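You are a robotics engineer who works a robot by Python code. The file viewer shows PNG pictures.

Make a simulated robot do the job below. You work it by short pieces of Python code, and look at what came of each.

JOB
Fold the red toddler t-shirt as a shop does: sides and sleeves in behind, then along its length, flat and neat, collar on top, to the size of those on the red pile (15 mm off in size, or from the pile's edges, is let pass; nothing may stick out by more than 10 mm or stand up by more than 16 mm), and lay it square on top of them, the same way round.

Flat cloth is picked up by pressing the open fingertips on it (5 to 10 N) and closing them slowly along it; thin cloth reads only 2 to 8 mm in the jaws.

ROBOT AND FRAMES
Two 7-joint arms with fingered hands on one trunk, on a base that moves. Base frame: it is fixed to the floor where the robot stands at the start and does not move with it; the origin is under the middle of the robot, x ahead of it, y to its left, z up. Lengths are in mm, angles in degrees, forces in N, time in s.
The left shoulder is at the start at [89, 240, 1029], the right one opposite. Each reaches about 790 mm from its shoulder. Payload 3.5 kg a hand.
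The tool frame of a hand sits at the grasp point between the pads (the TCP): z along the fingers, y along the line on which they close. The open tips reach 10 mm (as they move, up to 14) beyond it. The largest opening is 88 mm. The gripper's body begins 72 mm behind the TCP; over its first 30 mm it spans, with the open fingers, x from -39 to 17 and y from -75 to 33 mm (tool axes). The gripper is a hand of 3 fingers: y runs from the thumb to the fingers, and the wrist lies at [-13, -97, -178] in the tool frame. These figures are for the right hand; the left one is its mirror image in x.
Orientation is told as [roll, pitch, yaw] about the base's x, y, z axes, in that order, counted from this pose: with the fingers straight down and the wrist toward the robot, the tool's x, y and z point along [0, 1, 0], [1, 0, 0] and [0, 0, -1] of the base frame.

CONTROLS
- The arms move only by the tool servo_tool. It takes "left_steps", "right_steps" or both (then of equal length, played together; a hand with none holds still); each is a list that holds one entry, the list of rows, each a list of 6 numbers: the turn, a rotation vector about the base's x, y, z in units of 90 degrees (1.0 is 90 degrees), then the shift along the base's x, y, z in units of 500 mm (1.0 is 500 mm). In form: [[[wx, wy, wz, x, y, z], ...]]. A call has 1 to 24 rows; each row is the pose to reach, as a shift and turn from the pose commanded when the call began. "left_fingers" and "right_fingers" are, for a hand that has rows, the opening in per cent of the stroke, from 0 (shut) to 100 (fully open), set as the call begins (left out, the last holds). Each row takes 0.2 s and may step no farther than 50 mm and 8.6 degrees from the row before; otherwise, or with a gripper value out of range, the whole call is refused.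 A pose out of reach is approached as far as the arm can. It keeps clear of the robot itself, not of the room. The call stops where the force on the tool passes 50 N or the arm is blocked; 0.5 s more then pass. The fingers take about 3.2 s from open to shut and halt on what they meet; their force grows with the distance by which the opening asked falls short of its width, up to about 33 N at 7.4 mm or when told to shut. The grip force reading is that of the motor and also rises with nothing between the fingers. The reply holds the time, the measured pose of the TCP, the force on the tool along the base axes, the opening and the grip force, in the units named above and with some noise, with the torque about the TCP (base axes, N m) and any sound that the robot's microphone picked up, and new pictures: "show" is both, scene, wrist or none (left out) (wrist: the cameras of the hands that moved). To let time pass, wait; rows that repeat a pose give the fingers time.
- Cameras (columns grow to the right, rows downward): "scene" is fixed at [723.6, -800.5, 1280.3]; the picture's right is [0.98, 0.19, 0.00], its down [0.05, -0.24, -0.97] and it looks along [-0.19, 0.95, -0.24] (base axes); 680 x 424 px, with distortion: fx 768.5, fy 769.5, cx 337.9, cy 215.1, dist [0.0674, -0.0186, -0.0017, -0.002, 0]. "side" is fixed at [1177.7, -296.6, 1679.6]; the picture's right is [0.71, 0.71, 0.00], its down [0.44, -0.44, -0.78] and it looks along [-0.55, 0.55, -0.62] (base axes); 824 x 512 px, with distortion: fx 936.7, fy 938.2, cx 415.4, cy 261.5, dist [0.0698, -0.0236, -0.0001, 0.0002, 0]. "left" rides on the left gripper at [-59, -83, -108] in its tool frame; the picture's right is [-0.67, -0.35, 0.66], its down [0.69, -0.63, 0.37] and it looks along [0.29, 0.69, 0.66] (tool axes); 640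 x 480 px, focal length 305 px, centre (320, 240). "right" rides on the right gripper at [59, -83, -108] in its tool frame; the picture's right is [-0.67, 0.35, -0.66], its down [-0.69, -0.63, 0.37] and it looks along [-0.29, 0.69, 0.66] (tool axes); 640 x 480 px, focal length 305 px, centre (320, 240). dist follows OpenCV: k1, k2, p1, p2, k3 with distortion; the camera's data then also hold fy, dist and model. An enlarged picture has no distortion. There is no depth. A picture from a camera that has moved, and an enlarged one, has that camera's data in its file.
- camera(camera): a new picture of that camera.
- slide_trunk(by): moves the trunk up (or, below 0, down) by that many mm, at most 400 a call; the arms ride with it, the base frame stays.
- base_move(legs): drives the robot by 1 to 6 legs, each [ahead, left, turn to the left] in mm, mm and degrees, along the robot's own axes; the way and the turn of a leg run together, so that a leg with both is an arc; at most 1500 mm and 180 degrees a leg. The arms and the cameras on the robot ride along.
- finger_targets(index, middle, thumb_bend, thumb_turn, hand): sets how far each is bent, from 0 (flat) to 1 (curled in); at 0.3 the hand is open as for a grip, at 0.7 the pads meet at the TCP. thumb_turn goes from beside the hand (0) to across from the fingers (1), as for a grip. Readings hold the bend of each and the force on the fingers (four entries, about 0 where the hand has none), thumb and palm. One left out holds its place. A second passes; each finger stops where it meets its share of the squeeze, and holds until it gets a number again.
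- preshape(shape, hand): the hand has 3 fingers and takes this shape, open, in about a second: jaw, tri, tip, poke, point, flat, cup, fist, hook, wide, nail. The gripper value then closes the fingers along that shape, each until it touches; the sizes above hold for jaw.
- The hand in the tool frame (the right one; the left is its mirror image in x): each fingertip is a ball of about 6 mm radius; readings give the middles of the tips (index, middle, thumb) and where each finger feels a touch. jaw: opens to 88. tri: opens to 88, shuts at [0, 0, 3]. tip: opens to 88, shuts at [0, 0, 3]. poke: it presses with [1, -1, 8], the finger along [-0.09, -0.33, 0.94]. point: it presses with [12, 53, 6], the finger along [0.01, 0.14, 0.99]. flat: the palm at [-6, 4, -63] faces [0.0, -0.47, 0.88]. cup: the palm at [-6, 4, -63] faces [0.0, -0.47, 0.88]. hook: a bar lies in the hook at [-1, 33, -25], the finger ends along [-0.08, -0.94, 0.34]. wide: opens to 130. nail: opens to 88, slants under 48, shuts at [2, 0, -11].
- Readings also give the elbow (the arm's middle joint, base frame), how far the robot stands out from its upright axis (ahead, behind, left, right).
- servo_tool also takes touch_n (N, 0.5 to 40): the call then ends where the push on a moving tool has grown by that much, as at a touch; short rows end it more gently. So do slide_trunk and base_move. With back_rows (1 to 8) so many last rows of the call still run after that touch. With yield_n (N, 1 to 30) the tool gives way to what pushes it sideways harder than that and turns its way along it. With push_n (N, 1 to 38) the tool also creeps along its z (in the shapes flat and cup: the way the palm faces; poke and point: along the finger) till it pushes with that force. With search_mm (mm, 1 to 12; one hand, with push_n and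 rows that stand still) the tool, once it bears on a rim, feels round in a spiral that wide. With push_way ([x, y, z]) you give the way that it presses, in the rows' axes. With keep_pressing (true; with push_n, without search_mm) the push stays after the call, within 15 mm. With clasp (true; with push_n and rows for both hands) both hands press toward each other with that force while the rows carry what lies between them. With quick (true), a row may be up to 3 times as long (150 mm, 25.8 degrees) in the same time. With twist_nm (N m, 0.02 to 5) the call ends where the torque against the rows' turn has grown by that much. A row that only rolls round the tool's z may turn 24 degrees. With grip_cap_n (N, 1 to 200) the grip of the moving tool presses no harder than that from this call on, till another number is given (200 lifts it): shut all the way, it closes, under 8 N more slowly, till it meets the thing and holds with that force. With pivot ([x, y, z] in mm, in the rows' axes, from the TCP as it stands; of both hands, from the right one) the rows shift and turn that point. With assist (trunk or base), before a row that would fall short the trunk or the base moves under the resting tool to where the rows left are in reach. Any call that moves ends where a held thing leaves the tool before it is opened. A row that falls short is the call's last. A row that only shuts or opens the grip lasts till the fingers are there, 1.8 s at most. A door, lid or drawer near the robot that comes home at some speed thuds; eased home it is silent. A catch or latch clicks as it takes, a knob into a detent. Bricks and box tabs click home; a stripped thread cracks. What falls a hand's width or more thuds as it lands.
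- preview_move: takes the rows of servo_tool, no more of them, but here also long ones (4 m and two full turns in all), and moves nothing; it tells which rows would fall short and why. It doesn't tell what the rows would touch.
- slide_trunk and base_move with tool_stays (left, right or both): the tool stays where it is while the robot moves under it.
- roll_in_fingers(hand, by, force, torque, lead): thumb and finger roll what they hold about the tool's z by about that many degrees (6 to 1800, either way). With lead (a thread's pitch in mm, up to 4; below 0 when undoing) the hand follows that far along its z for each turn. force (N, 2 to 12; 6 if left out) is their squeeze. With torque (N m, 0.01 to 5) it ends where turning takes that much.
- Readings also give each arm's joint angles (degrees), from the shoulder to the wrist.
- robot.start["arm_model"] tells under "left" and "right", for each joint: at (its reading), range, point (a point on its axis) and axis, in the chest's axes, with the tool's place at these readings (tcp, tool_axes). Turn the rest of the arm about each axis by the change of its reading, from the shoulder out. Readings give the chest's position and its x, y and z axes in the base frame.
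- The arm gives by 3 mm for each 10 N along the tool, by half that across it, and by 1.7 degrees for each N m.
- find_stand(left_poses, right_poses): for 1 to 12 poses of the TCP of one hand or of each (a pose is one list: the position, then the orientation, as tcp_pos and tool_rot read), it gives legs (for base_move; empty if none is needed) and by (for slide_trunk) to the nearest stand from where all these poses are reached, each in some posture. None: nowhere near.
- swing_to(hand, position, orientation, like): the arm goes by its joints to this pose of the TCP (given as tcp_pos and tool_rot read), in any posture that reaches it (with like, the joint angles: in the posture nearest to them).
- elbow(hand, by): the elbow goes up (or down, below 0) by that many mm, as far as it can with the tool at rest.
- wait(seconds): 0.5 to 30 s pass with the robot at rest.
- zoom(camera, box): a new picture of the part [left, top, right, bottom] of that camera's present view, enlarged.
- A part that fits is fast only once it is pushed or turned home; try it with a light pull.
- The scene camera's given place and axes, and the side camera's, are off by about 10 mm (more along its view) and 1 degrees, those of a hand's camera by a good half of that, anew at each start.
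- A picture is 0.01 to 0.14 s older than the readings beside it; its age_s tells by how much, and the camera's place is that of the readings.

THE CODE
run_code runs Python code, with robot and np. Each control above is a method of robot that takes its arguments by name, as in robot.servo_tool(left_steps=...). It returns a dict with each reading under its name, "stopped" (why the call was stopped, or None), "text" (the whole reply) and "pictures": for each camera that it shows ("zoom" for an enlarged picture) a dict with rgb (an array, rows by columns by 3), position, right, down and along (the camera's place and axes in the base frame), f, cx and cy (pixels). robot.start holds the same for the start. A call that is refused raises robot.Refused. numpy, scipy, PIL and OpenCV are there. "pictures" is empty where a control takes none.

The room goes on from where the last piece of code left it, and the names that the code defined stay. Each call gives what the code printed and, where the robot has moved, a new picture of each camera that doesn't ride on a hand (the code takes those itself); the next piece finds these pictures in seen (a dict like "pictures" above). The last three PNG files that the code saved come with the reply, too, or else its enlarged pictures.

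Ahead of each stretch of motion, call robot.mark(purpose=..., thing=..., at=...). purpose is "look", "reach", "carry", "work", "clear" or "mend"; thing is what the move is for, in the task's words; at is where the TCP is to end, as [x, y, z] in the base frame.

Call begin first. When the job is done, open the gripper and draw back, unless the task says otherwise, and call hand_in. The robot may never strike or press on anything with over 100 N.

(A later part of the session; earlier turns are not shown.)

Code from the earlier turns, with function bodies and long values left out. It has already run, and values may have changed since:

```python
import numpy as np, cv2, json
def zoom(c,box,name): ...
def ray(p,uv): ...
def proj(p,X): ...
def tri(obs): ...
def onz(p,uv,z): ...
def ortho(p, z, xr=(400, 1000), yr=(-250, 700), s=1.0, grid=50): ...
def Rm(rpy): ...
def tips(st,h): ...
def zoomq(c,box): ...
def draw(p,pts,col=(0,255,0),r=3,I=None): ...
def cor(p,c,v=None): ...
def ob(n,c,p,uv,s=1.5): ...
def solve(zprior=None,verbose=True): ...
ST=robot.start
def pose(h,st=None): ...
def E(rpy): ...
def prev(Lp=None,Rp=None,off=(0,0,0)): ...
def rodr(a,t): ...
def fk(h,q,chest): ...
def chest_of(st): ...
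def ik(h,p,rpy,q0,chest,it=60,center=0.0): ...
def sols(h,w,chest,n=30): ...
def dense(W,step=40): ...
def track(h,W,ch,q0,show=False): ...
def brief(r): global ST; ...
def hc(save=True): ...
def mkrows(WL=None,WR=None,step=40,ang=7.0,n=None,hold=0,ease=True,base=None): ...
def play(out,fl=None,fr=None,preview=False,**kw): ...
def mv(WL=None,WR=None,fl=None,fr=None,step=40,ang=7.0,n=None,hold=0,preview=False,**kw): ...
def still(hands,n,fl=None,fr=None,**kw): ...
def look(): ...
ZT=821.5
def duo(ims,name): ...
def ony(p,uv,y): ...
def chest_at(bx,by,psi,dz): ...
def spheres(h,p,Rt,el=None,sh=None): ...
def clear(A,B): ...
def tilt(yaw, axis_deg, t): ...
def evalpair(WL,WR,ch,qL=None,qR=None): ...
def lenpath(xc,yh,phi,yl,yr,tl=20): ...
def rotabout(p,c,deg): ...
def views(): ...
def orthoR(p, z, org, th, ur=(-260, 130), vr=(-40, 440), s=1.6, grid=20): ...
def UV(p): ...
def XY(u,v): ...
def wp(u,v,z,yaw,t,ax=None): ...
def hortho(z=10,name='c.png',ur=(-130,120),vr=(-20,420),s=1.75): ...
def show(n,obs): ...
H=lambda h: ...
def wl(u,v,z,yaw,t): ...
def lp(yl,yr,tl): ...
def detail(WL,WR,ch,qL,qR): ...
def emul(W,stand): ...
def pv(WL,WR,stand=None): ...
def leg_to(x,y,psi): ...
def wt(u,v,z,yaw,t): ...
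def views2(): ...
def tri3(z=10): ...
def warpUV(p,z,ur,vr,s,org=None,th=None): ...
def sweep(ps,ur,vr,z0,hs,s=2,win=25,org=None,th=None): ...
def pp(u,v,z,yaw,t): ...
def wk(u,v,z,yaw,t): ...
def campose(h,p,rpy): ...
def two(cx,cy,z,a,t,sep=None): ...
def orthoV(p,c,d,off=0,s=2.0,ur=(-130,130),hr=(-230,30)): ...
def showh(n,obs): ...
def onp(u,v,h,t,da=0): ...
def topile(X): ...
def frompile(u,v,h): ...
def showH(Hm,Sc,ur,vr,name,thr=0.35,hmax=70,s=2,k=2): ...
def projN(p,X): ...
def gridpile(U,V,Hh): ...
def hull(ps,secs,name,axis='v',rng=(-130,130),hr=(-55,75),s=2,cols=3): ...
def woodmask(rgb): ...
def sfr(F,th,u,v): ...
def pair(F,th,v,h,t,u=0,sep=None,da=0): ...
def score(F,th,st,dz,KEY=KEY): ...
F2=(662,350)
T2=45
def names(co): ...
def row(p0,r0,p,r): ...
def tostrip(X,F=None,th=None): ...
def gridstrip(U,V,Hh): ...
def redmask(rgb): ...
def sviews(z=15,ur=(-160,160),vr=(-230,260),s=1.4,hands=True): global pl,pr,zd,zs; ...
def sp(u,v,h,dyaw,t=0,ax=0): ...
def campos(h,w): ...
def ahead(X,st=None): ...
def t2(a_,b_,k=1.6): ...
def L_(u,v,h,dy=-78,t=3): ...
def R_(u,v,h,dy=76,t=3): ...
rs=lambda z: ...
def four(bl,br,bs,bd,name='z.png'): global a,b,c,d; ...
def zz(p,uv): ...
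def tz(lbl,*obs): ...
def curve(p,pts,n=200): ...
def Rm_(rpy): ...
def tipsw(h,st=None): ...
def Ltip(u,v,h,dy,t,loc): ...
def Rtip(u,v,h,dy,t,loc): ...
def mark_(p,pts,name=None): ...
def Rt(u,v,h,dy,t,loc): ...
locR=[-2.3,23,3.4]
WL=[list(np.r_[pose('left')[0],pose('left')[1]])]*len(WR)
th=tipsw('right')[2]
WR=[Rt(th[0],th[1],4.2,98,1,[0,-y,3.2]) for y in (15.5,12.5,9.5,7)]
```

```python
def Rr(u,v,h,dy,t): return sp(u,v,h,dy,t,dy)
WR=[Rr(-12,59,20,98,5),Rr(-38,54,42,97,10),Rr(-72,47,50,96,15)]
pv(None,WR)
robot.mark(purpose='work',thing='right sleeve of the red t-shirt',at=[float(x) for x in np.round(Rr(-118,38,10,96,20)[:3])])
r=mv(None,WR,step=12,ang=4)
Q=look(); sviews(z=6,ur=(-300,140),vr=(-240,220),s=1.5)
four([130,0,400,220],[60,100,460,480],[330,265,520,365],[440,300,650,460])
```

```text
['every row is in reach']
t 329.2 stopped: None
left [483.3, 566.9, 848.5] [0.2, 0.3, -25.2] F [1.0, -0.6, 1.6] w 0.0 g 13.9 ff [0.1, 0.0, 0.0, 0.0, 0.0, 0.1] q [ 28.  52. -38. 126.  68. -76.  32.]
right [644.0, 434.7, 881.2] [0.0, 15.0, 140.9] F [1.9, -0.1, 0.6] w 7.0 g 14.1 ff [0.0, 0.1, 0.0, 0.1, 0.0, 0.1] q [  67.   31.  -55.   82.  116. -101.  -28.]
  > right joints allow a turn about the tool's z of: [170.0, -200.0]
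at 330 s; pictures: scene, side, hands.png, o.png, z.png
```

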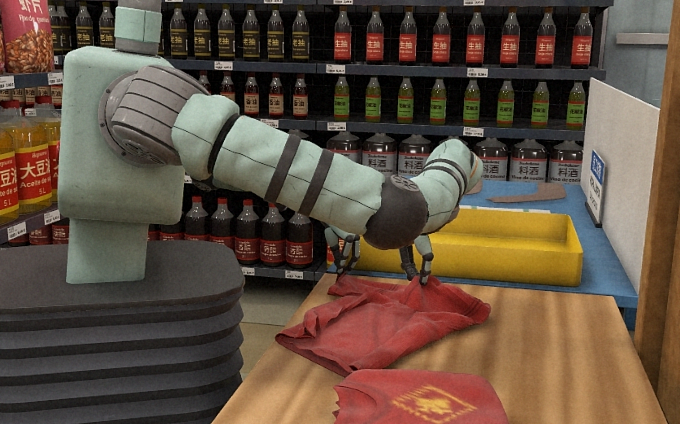

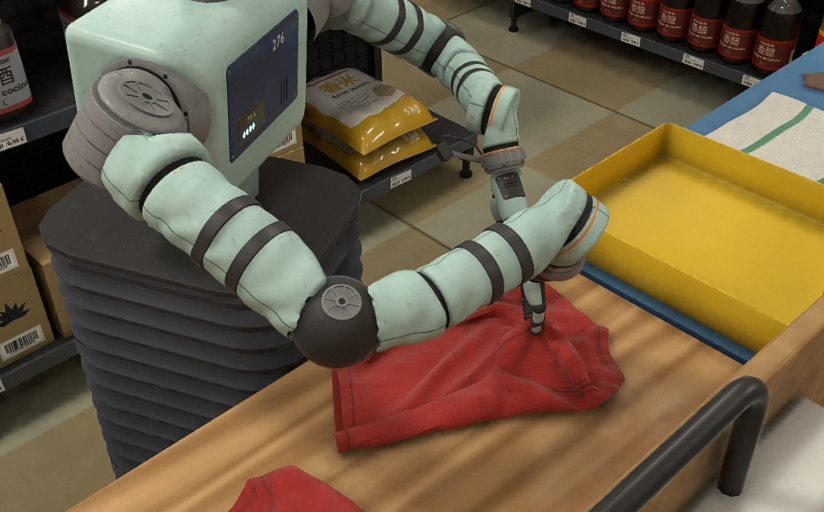

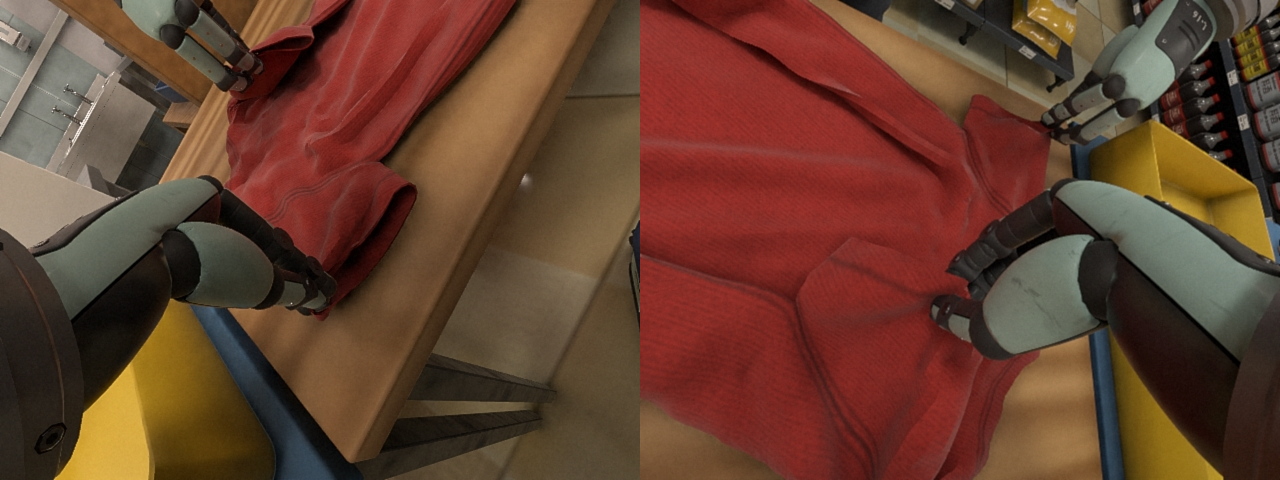

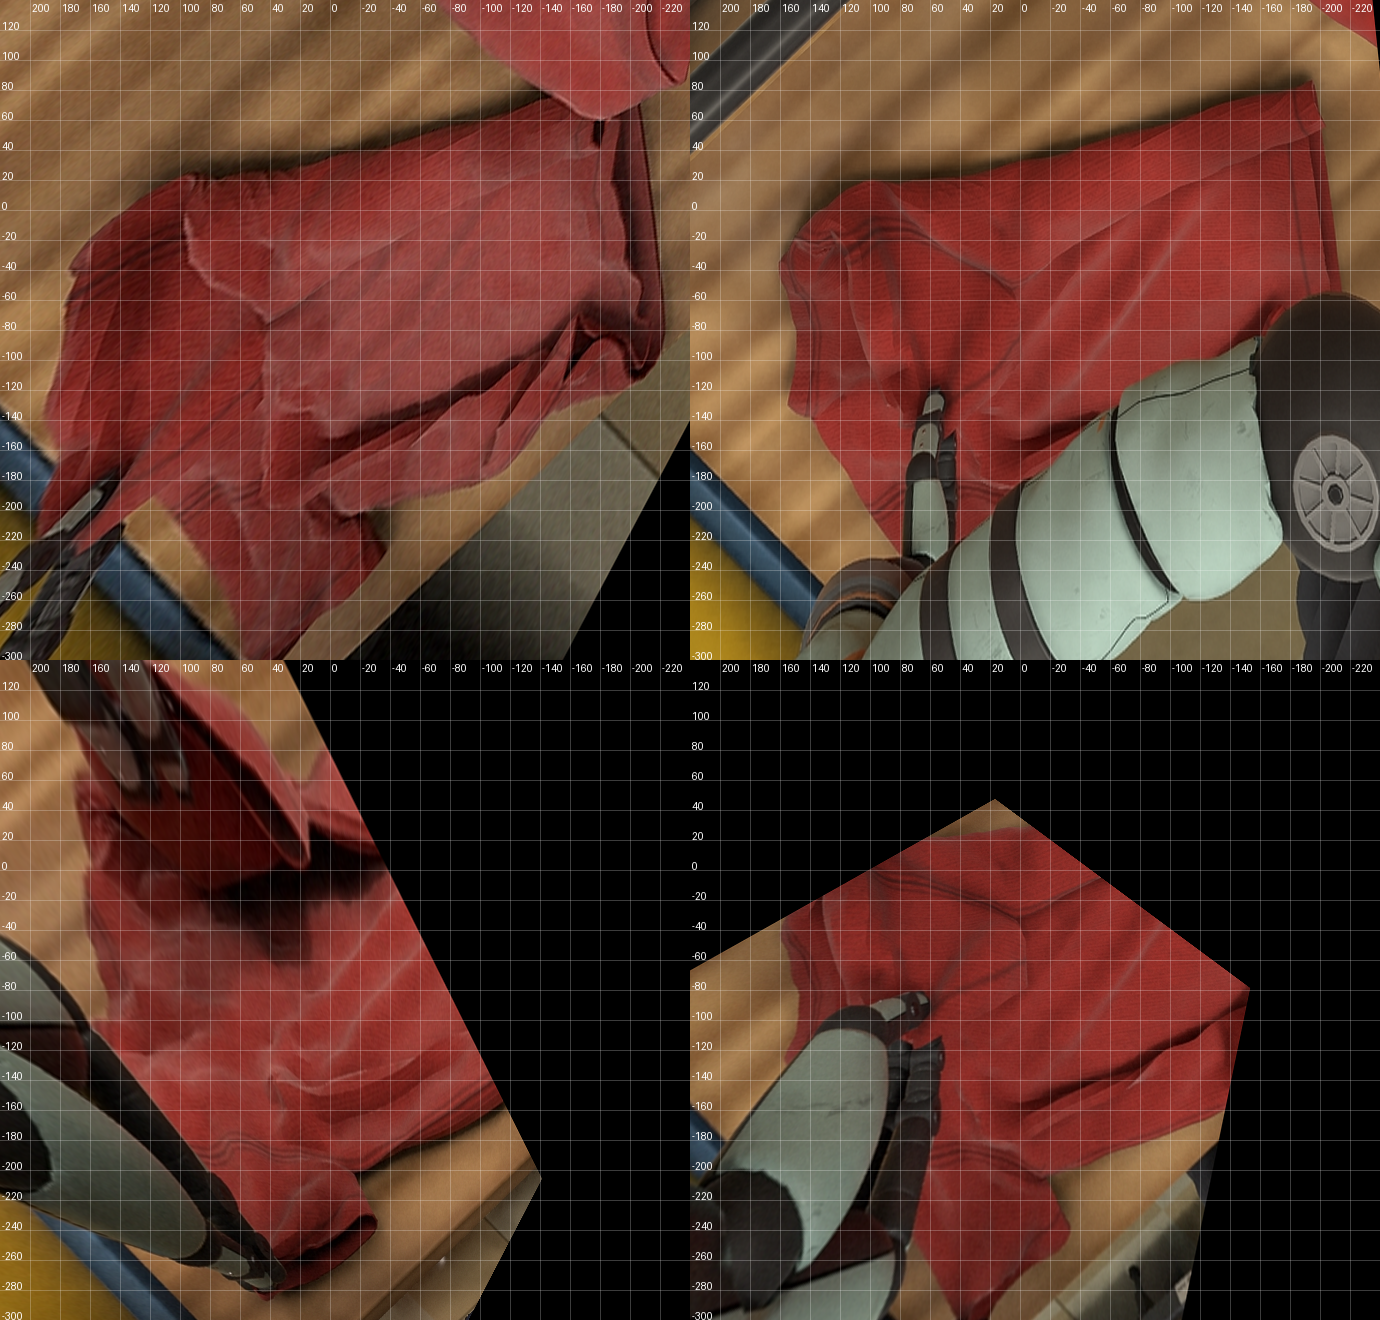

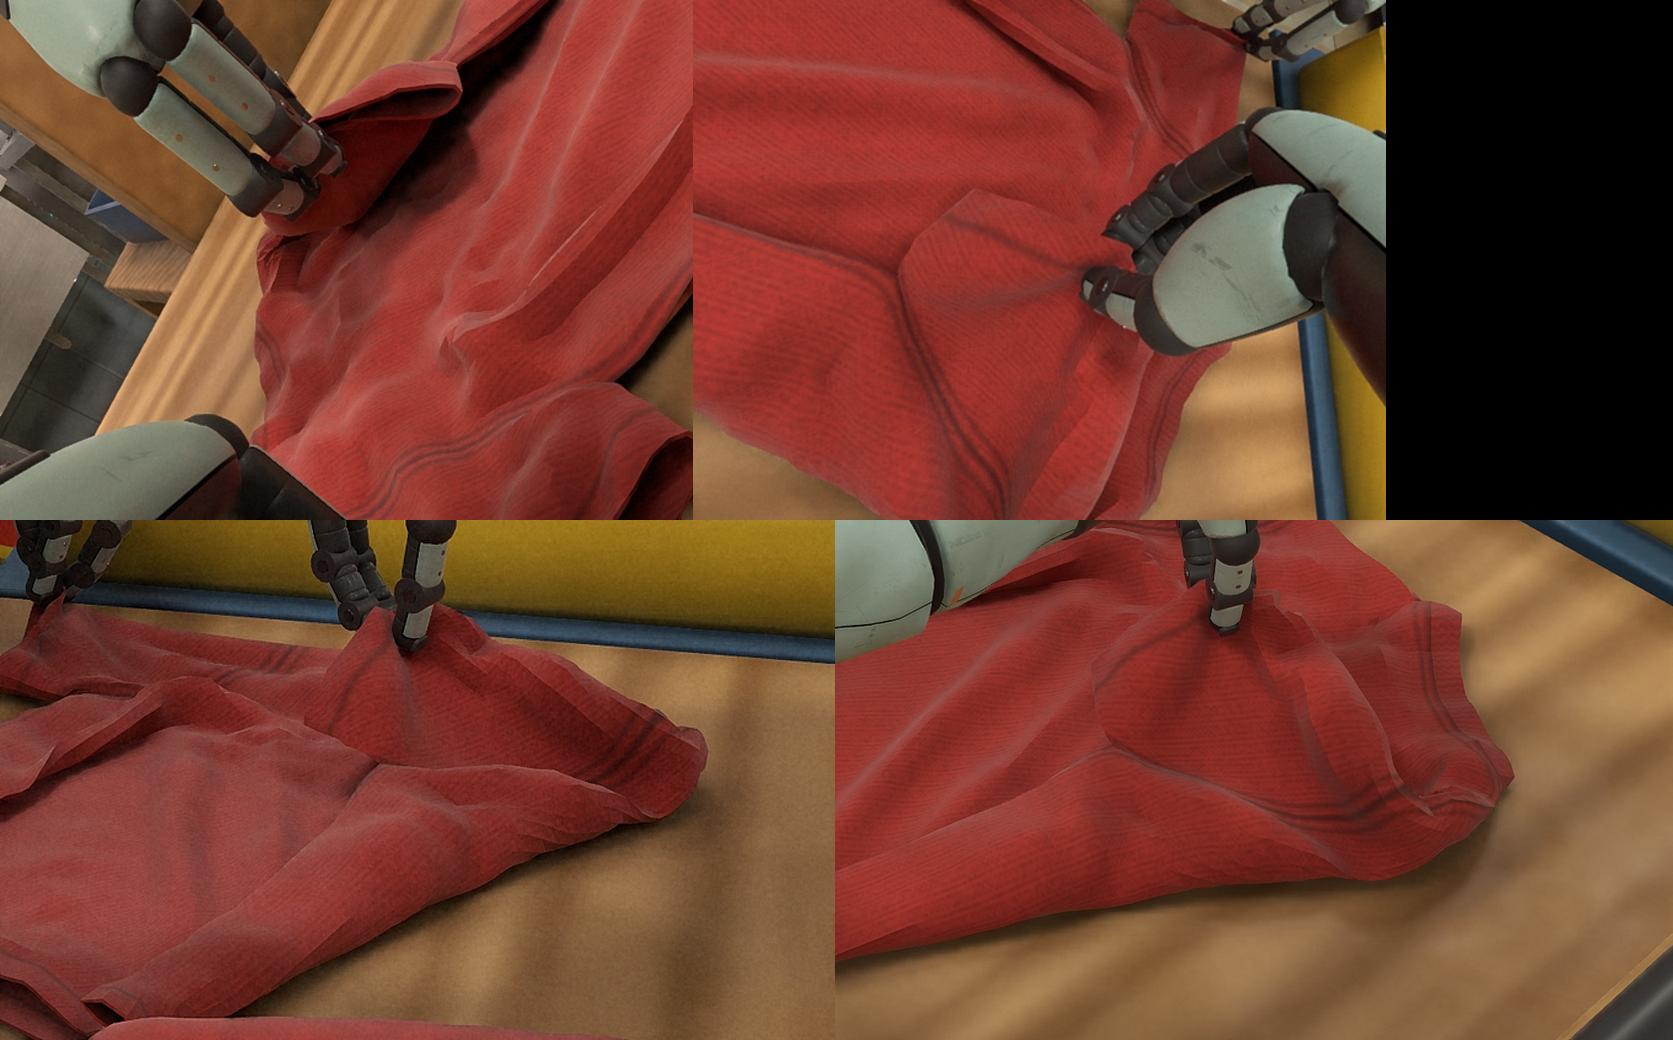

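```python
WR=[Rr(-90,43,40,96,18),Rr(-103,40,24,96,21),Rr(-108,39,14,96,23)]
pv(None,WR)
r=mv(None,WR,step=10,ang=4)
Q=look(); sviews(z=8,ur=(-300,140),vr=(-240,220),s=1.5)
four([130,0,400,220],[60,100,460,480],[330,265,520,365],[440,300,650,460])
```

```text
['every row is in reach']
t 331.8 stopped: None
left [483.3, 567.0, 848.5] [0.2, 0.3, -25.2] F [1.0, -0.6, 1.5] w 0.0 g 13.9 ff [0.0, 0.0, 0.0, 0.0, 0.0, 0.0] q [ 28.  52. -38. 126.  68. -76.  32.]
right [613.1, 454.1, 845.9] [0.0, 23.2, 141.2] F [2.1, -0.3, 1.8] w 6.7 g 13.8 ff [0.1, 0.1, 0.0, 0.0, 0.0, 0.1] q [ 68.  25. -62.  82. 106. -99. -21.]
  > right joints allow a turn about the tool's z of: [160.0, -140.0]
at 332 s; pictures: scene, side, hands.png, o.png, z.png
```

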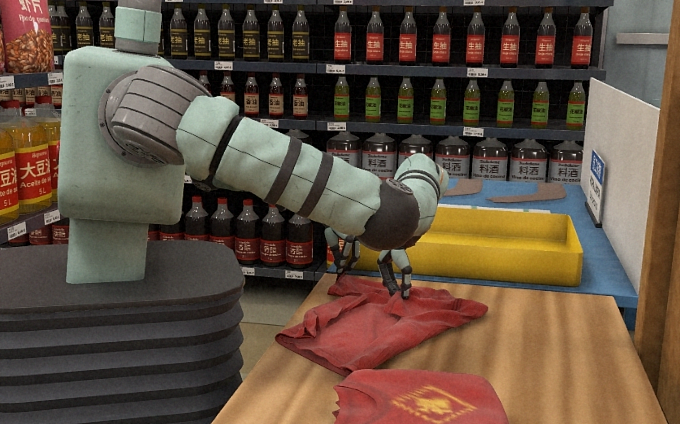

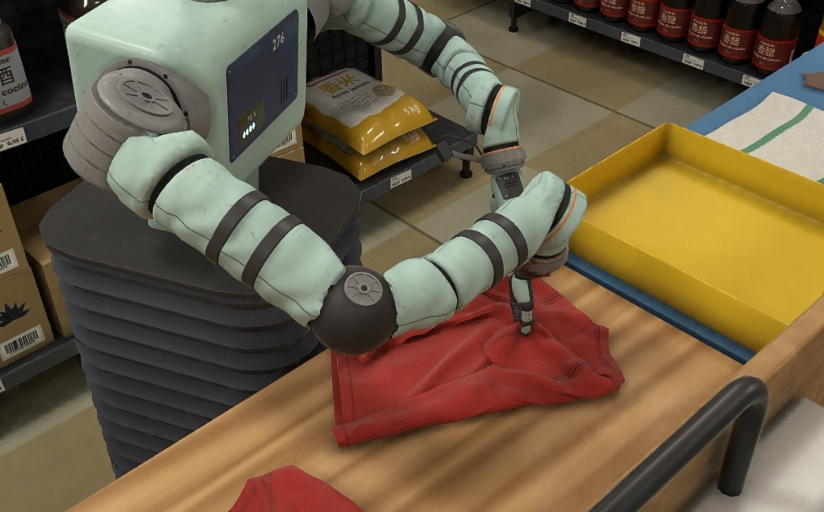

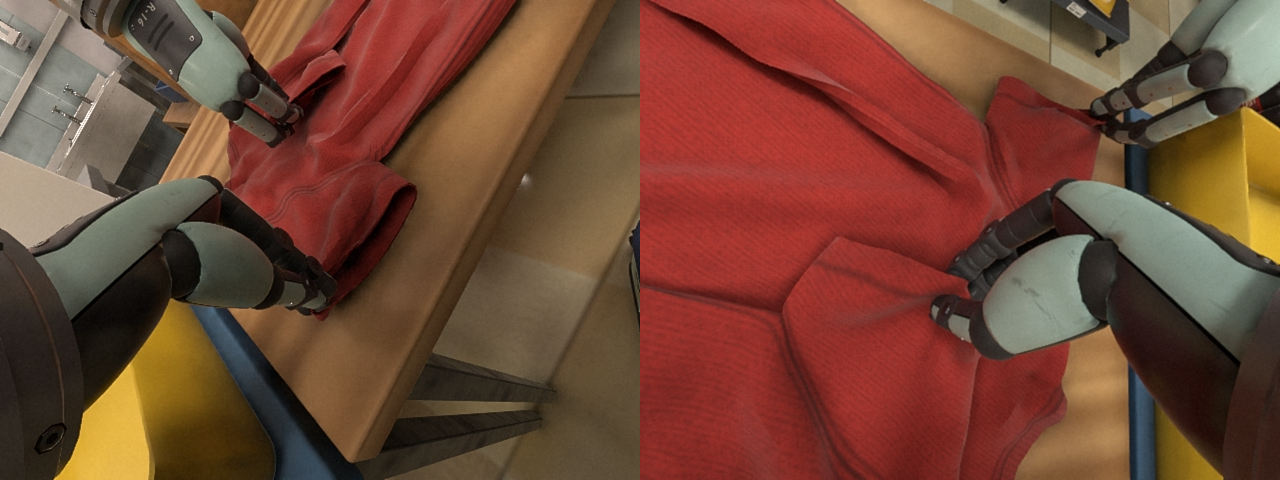

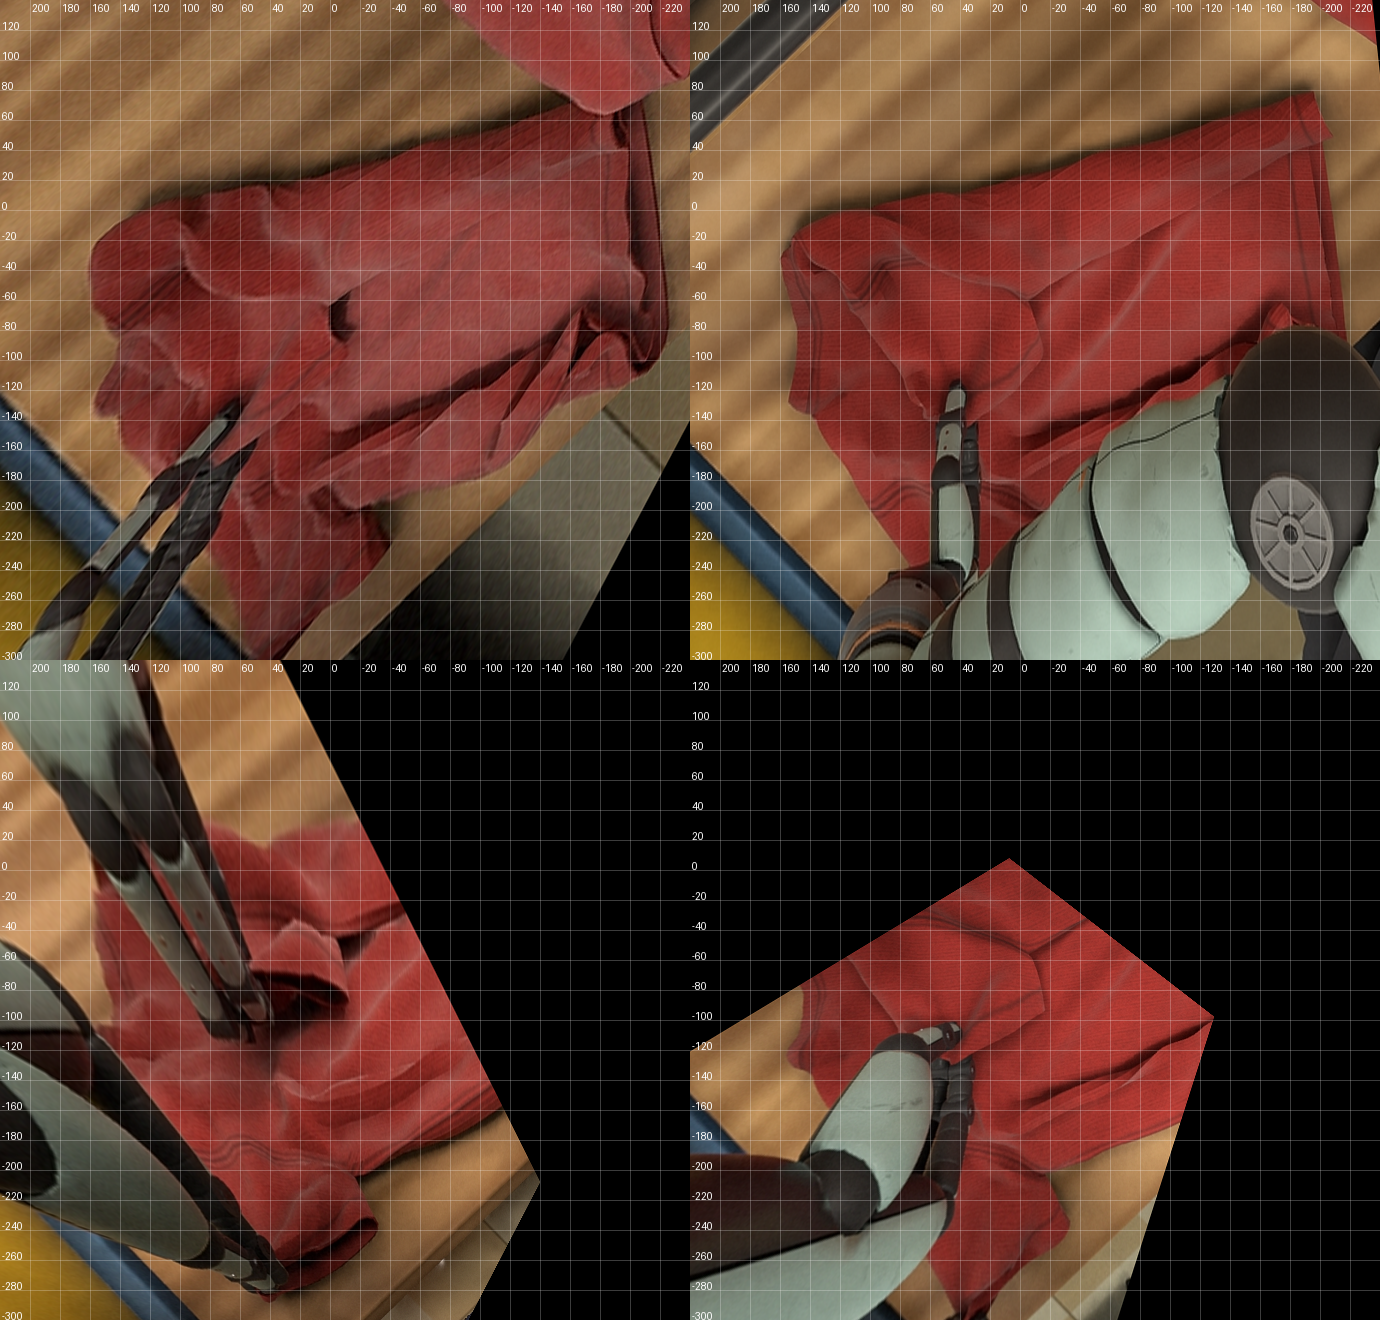

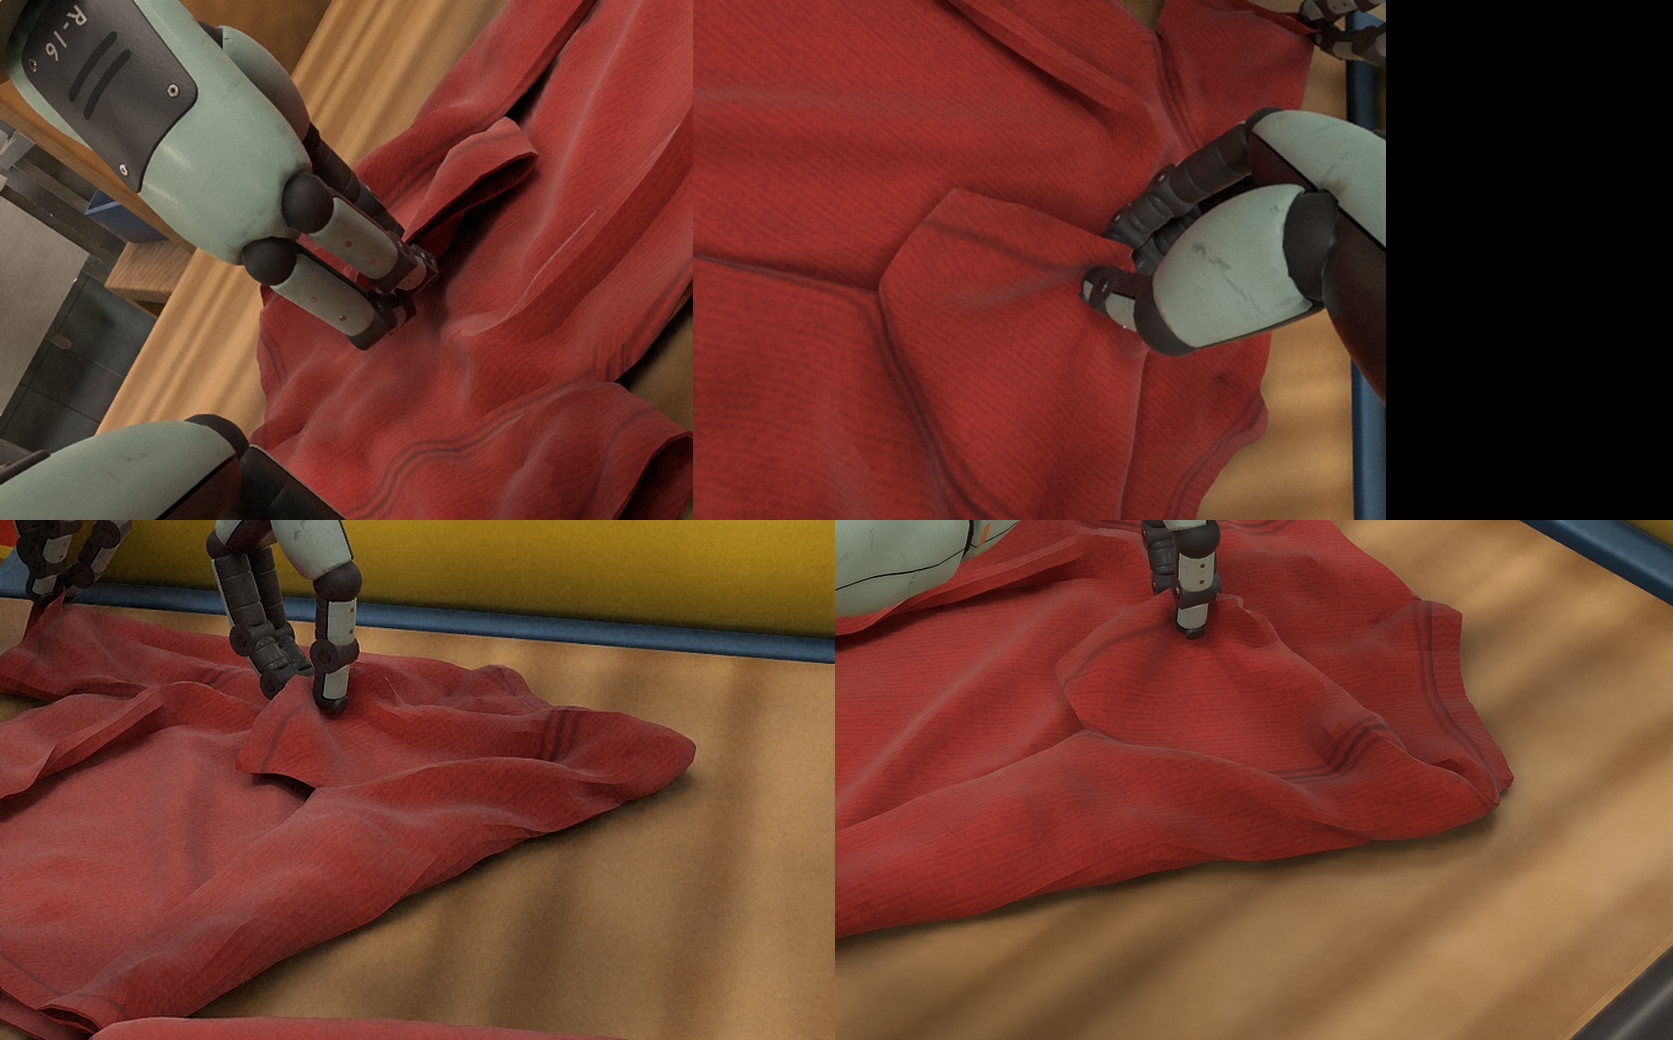

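```python
WR=[Rr(-105,39.5,8,96,22)]
r=mv(None,WR,step=6,ang=4)
robot.mark(purpose='clear',thing='right sleeve of the red t-shirt',at=[float(x) for x in np.round(Rr(-128,40,12,96,6)[:3])])
WR=[Rr(-110,39,9,96,18),Rr(-118,39,10,96,10),Rr(-126,40,11,96,4)]
r=mv(None,WR,fr=30,step=5,ang=4.1)
print(tipsw('right'))
Q=look()
four([200,40,380,200],[160,160,440,420],[350,265,500,345],[460,290,640,420])
```

```text
t 333.0 stopped: None
left [483.4, 567.0, 848.5] [0.2, 0.3, -25.2] F [1.0, -0.7, 1.6] w 0.0 g 14.0 ff [0.0, 0.0, 0.1, 0.0, 0.0, 0.0] q [ 28.  52. -38. 126.  68. -76.  32.]
right [615.7, 451.4, 839.4] [0.2, 21.9, 140.8] F [1.5, -0.2, 2.9] w 6.7 g 13.9 ff [0.0, 0.0, 0.1, 0.0, 0.0, 0.1] q [ 66.  25. -61.  82. 106. -98. -22.]
  > right joints allow a turn about the tool's z of: [150.0, -140.0]
t 334.5 stopped: None
left [483.3, 567.0, 848.5] [0.2, 0.3, -25.2] F [0.9, -0.7, 1.5] w 0.0 g 14.2 ff [0.0, 0.0, 0.0, 0.0, 0.1, 0.1] q [ 28.  52. -38. 126.  68. -76.  32.]
right [602.0, 467.3, 842.6] [0.0, 4.0, 141.0] F [1.7, 0.0, 1.6] w 26.9 g 0.2 ff [0.0, 0.0, 0.1, 0.1, 0.0, 0.0] q [ 60.  25. -53.  78. 114. -93. -35.]
  > right joints allow a turn about the tool's z of: [150.0, -200.0]
[[-143.5   32.7   17.6]
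 [-145.5   47.9   18. ]
 [-105.    42.5   20.7]]
at 334 s; pictures: scene, side, tips.png, hands.png, z.png
```

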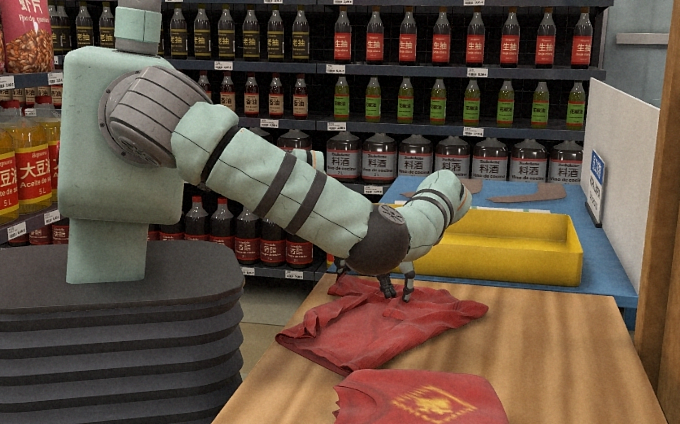

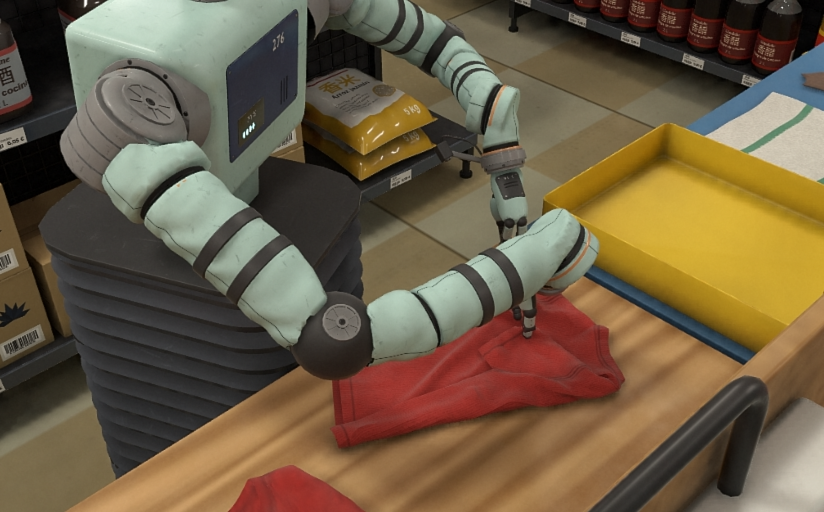

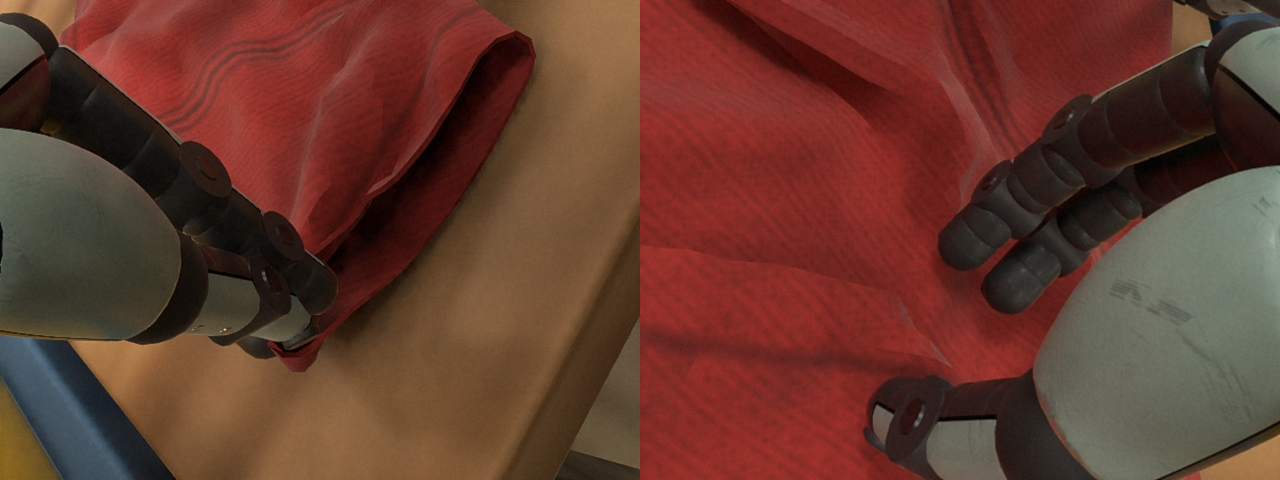

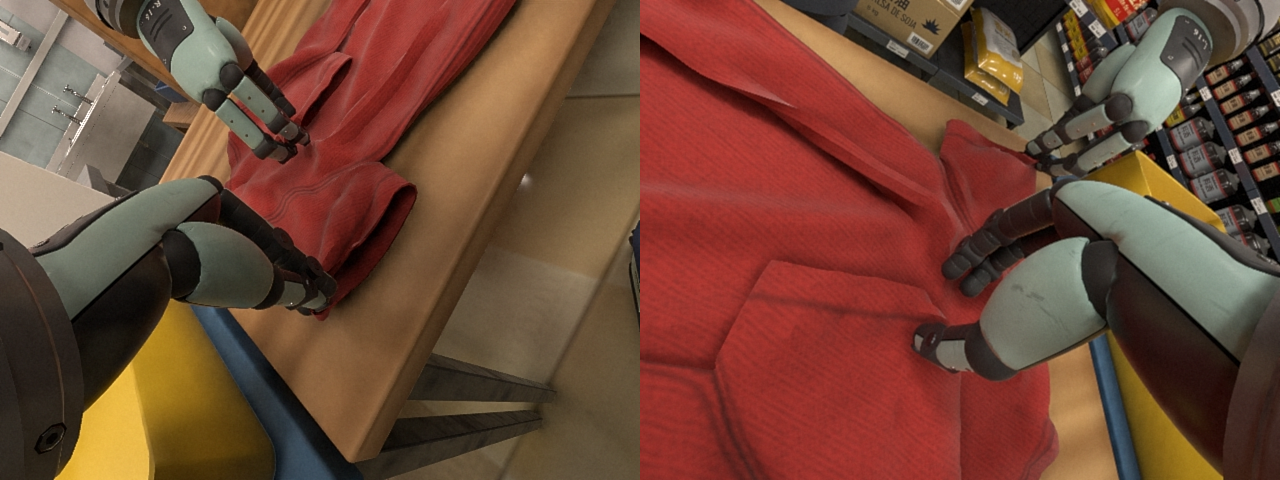

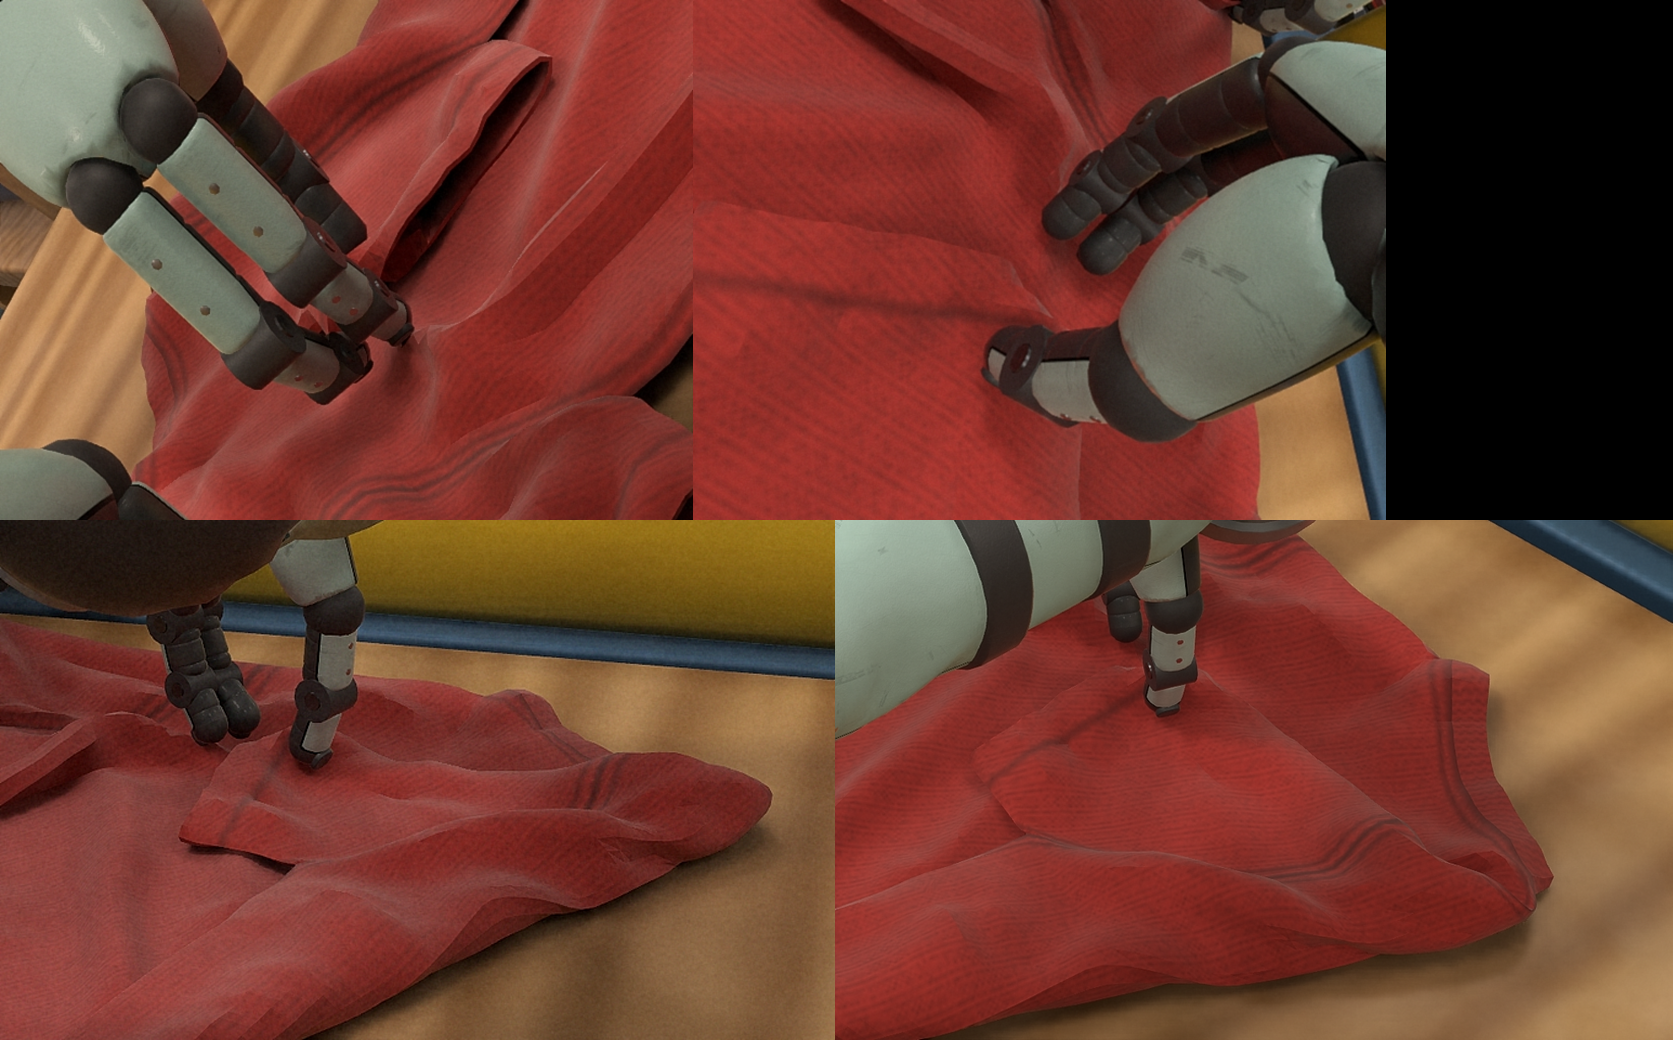

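```python
def Ll(u,v,h,dy,t): return sp(u,v,h,dy,t,dy)
WL=[Ll(-278,29,30,-70,1),Ll(-266,30,58,-72,3),Ll(-226,33,86,-75,7),Ll(-168,38,95,-78,12),Ll(-108,43,76,-80,17),Ll(-66,47,48,-82,20)]
WR=[Rr(-124,40,42,95,4),Rr(-85,5,70,88,4),Rr(-25,-60,78,82,6),Rr(15,-120,72,80,10),Rr(35,-160,58,82,14),Rr(42,-176,45,84,16)]
pv(WL,WR); detail(WL,WR,chest_of(ST),ST['left_joint angles'],ST['right_joint angles'])
```

```text
['every row is in reach']
[486. 567. 862.] [ 30.  52. -37. 126.  72. -79.  33.] 0 18 [ 194.  450. -154.] | [ 63.  27. -52.  81. 117. -94. -31.] 0 47 | 53
[495. 559. 890.] [ 36.  51. -38. 126.  79. -85.  37.] 0 18 [ 220.  442. -138.] | [ 60.  39. -50.  96. 117. -92. -22.] 0 47 | 82
[526. 533. 918.] [ 48.  45. -42. 121.  87. -94.  43.] 0 23 [ 271.  406. -114.] | [ 51.  54. -46. 113. 117. -90. -17.] 0 31 | 124
[570. 496. 926.] [  60.   36.  -48.  108.   91. -100.   45.] 0 36 [316. 346. -91.] | [ 43.  66. -42. 124. 116. -88. -16.] 0 20 | 152
[616. 457. 908.] [  67.   24.  -53.   91.   91. -101.   41.] 0 47 [339. 277. -83.] | [ 36.  71. -40. 129. 113. -88. -18.] 0 15 | 171
[649. 430. 880.] [ 69.  14. -54.  75.  88. -98.  33.] 0 37 [341. 223. -83.] | [ 32.  72. -39. 131. 111. -89. -20.] 0 13 | 149
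at 334 s; pictures: scene, side
```

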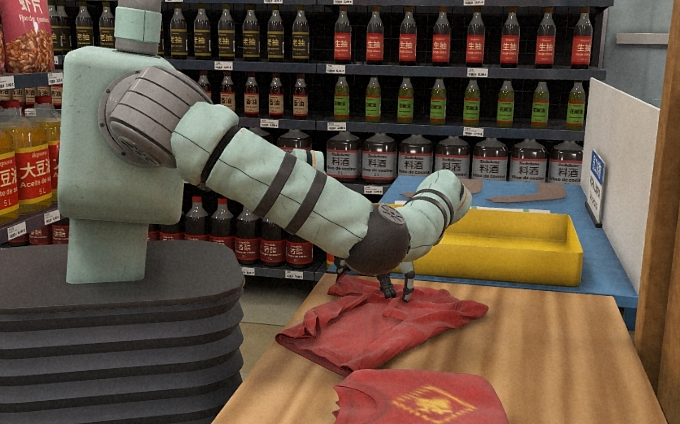

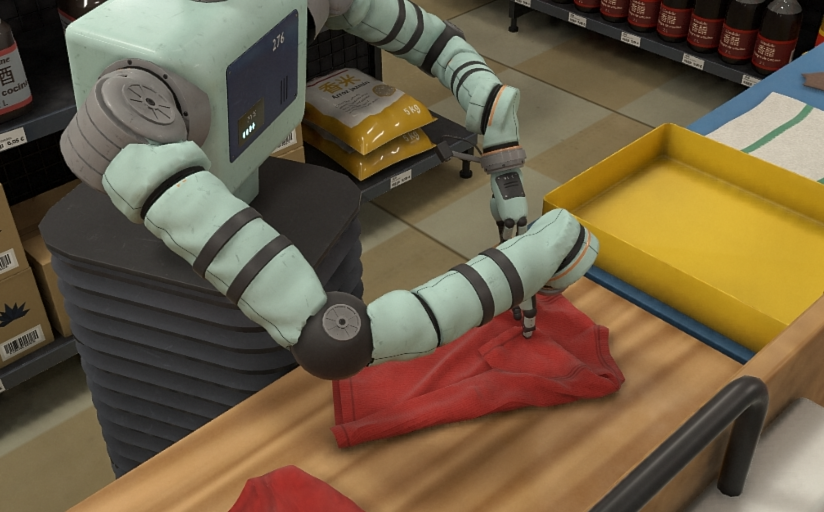

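```python
robot.mark(purpose='work',thing='left sleeve of the red t-shirt',at=[float(x) for x in np.round(Ll(-35,50,14,-82,22)[:3])])
r=mv(WL,WR,step=22,ang=5)
Q=look(); sviews(z=8,ur=(-220,140),vr=(-240,220),s=1.5)
four([100,60,560,480],[200,0,600,300],[265,265,520,380],[320,280,650,460])
```

```text
t 339.5 stopped: None
left [649.0, 429.5, 879.8] [0.1, 20.2, -36.9] F [0.6, -0.2, 0.9] w 0.0 g 14.0 ff [0.1, 0.0, 0.1, 0.0, 0.0, 0.0] q [ 70.  15. -56.  76.  89. -97.  34.]
right [566.6, 196.6, 877.0] [-0.2, 15.8, 128.8] F [0.1, 0.0, 2.1] w 26.9 g 0.1 ff [0.0, 0.1, 0.1, 0.0, 0.0, 0.0] q [ 33.  73. -40. 132. 110. -87. -20.]
  > left joints allow a turn about the tool's z of: [60.0, -110.0]
  > right joints allow a turn about the tool's z of: [40.0, -210.0]
at 340 s; pictures: scene, side, hands.png, o.png, z.png
```

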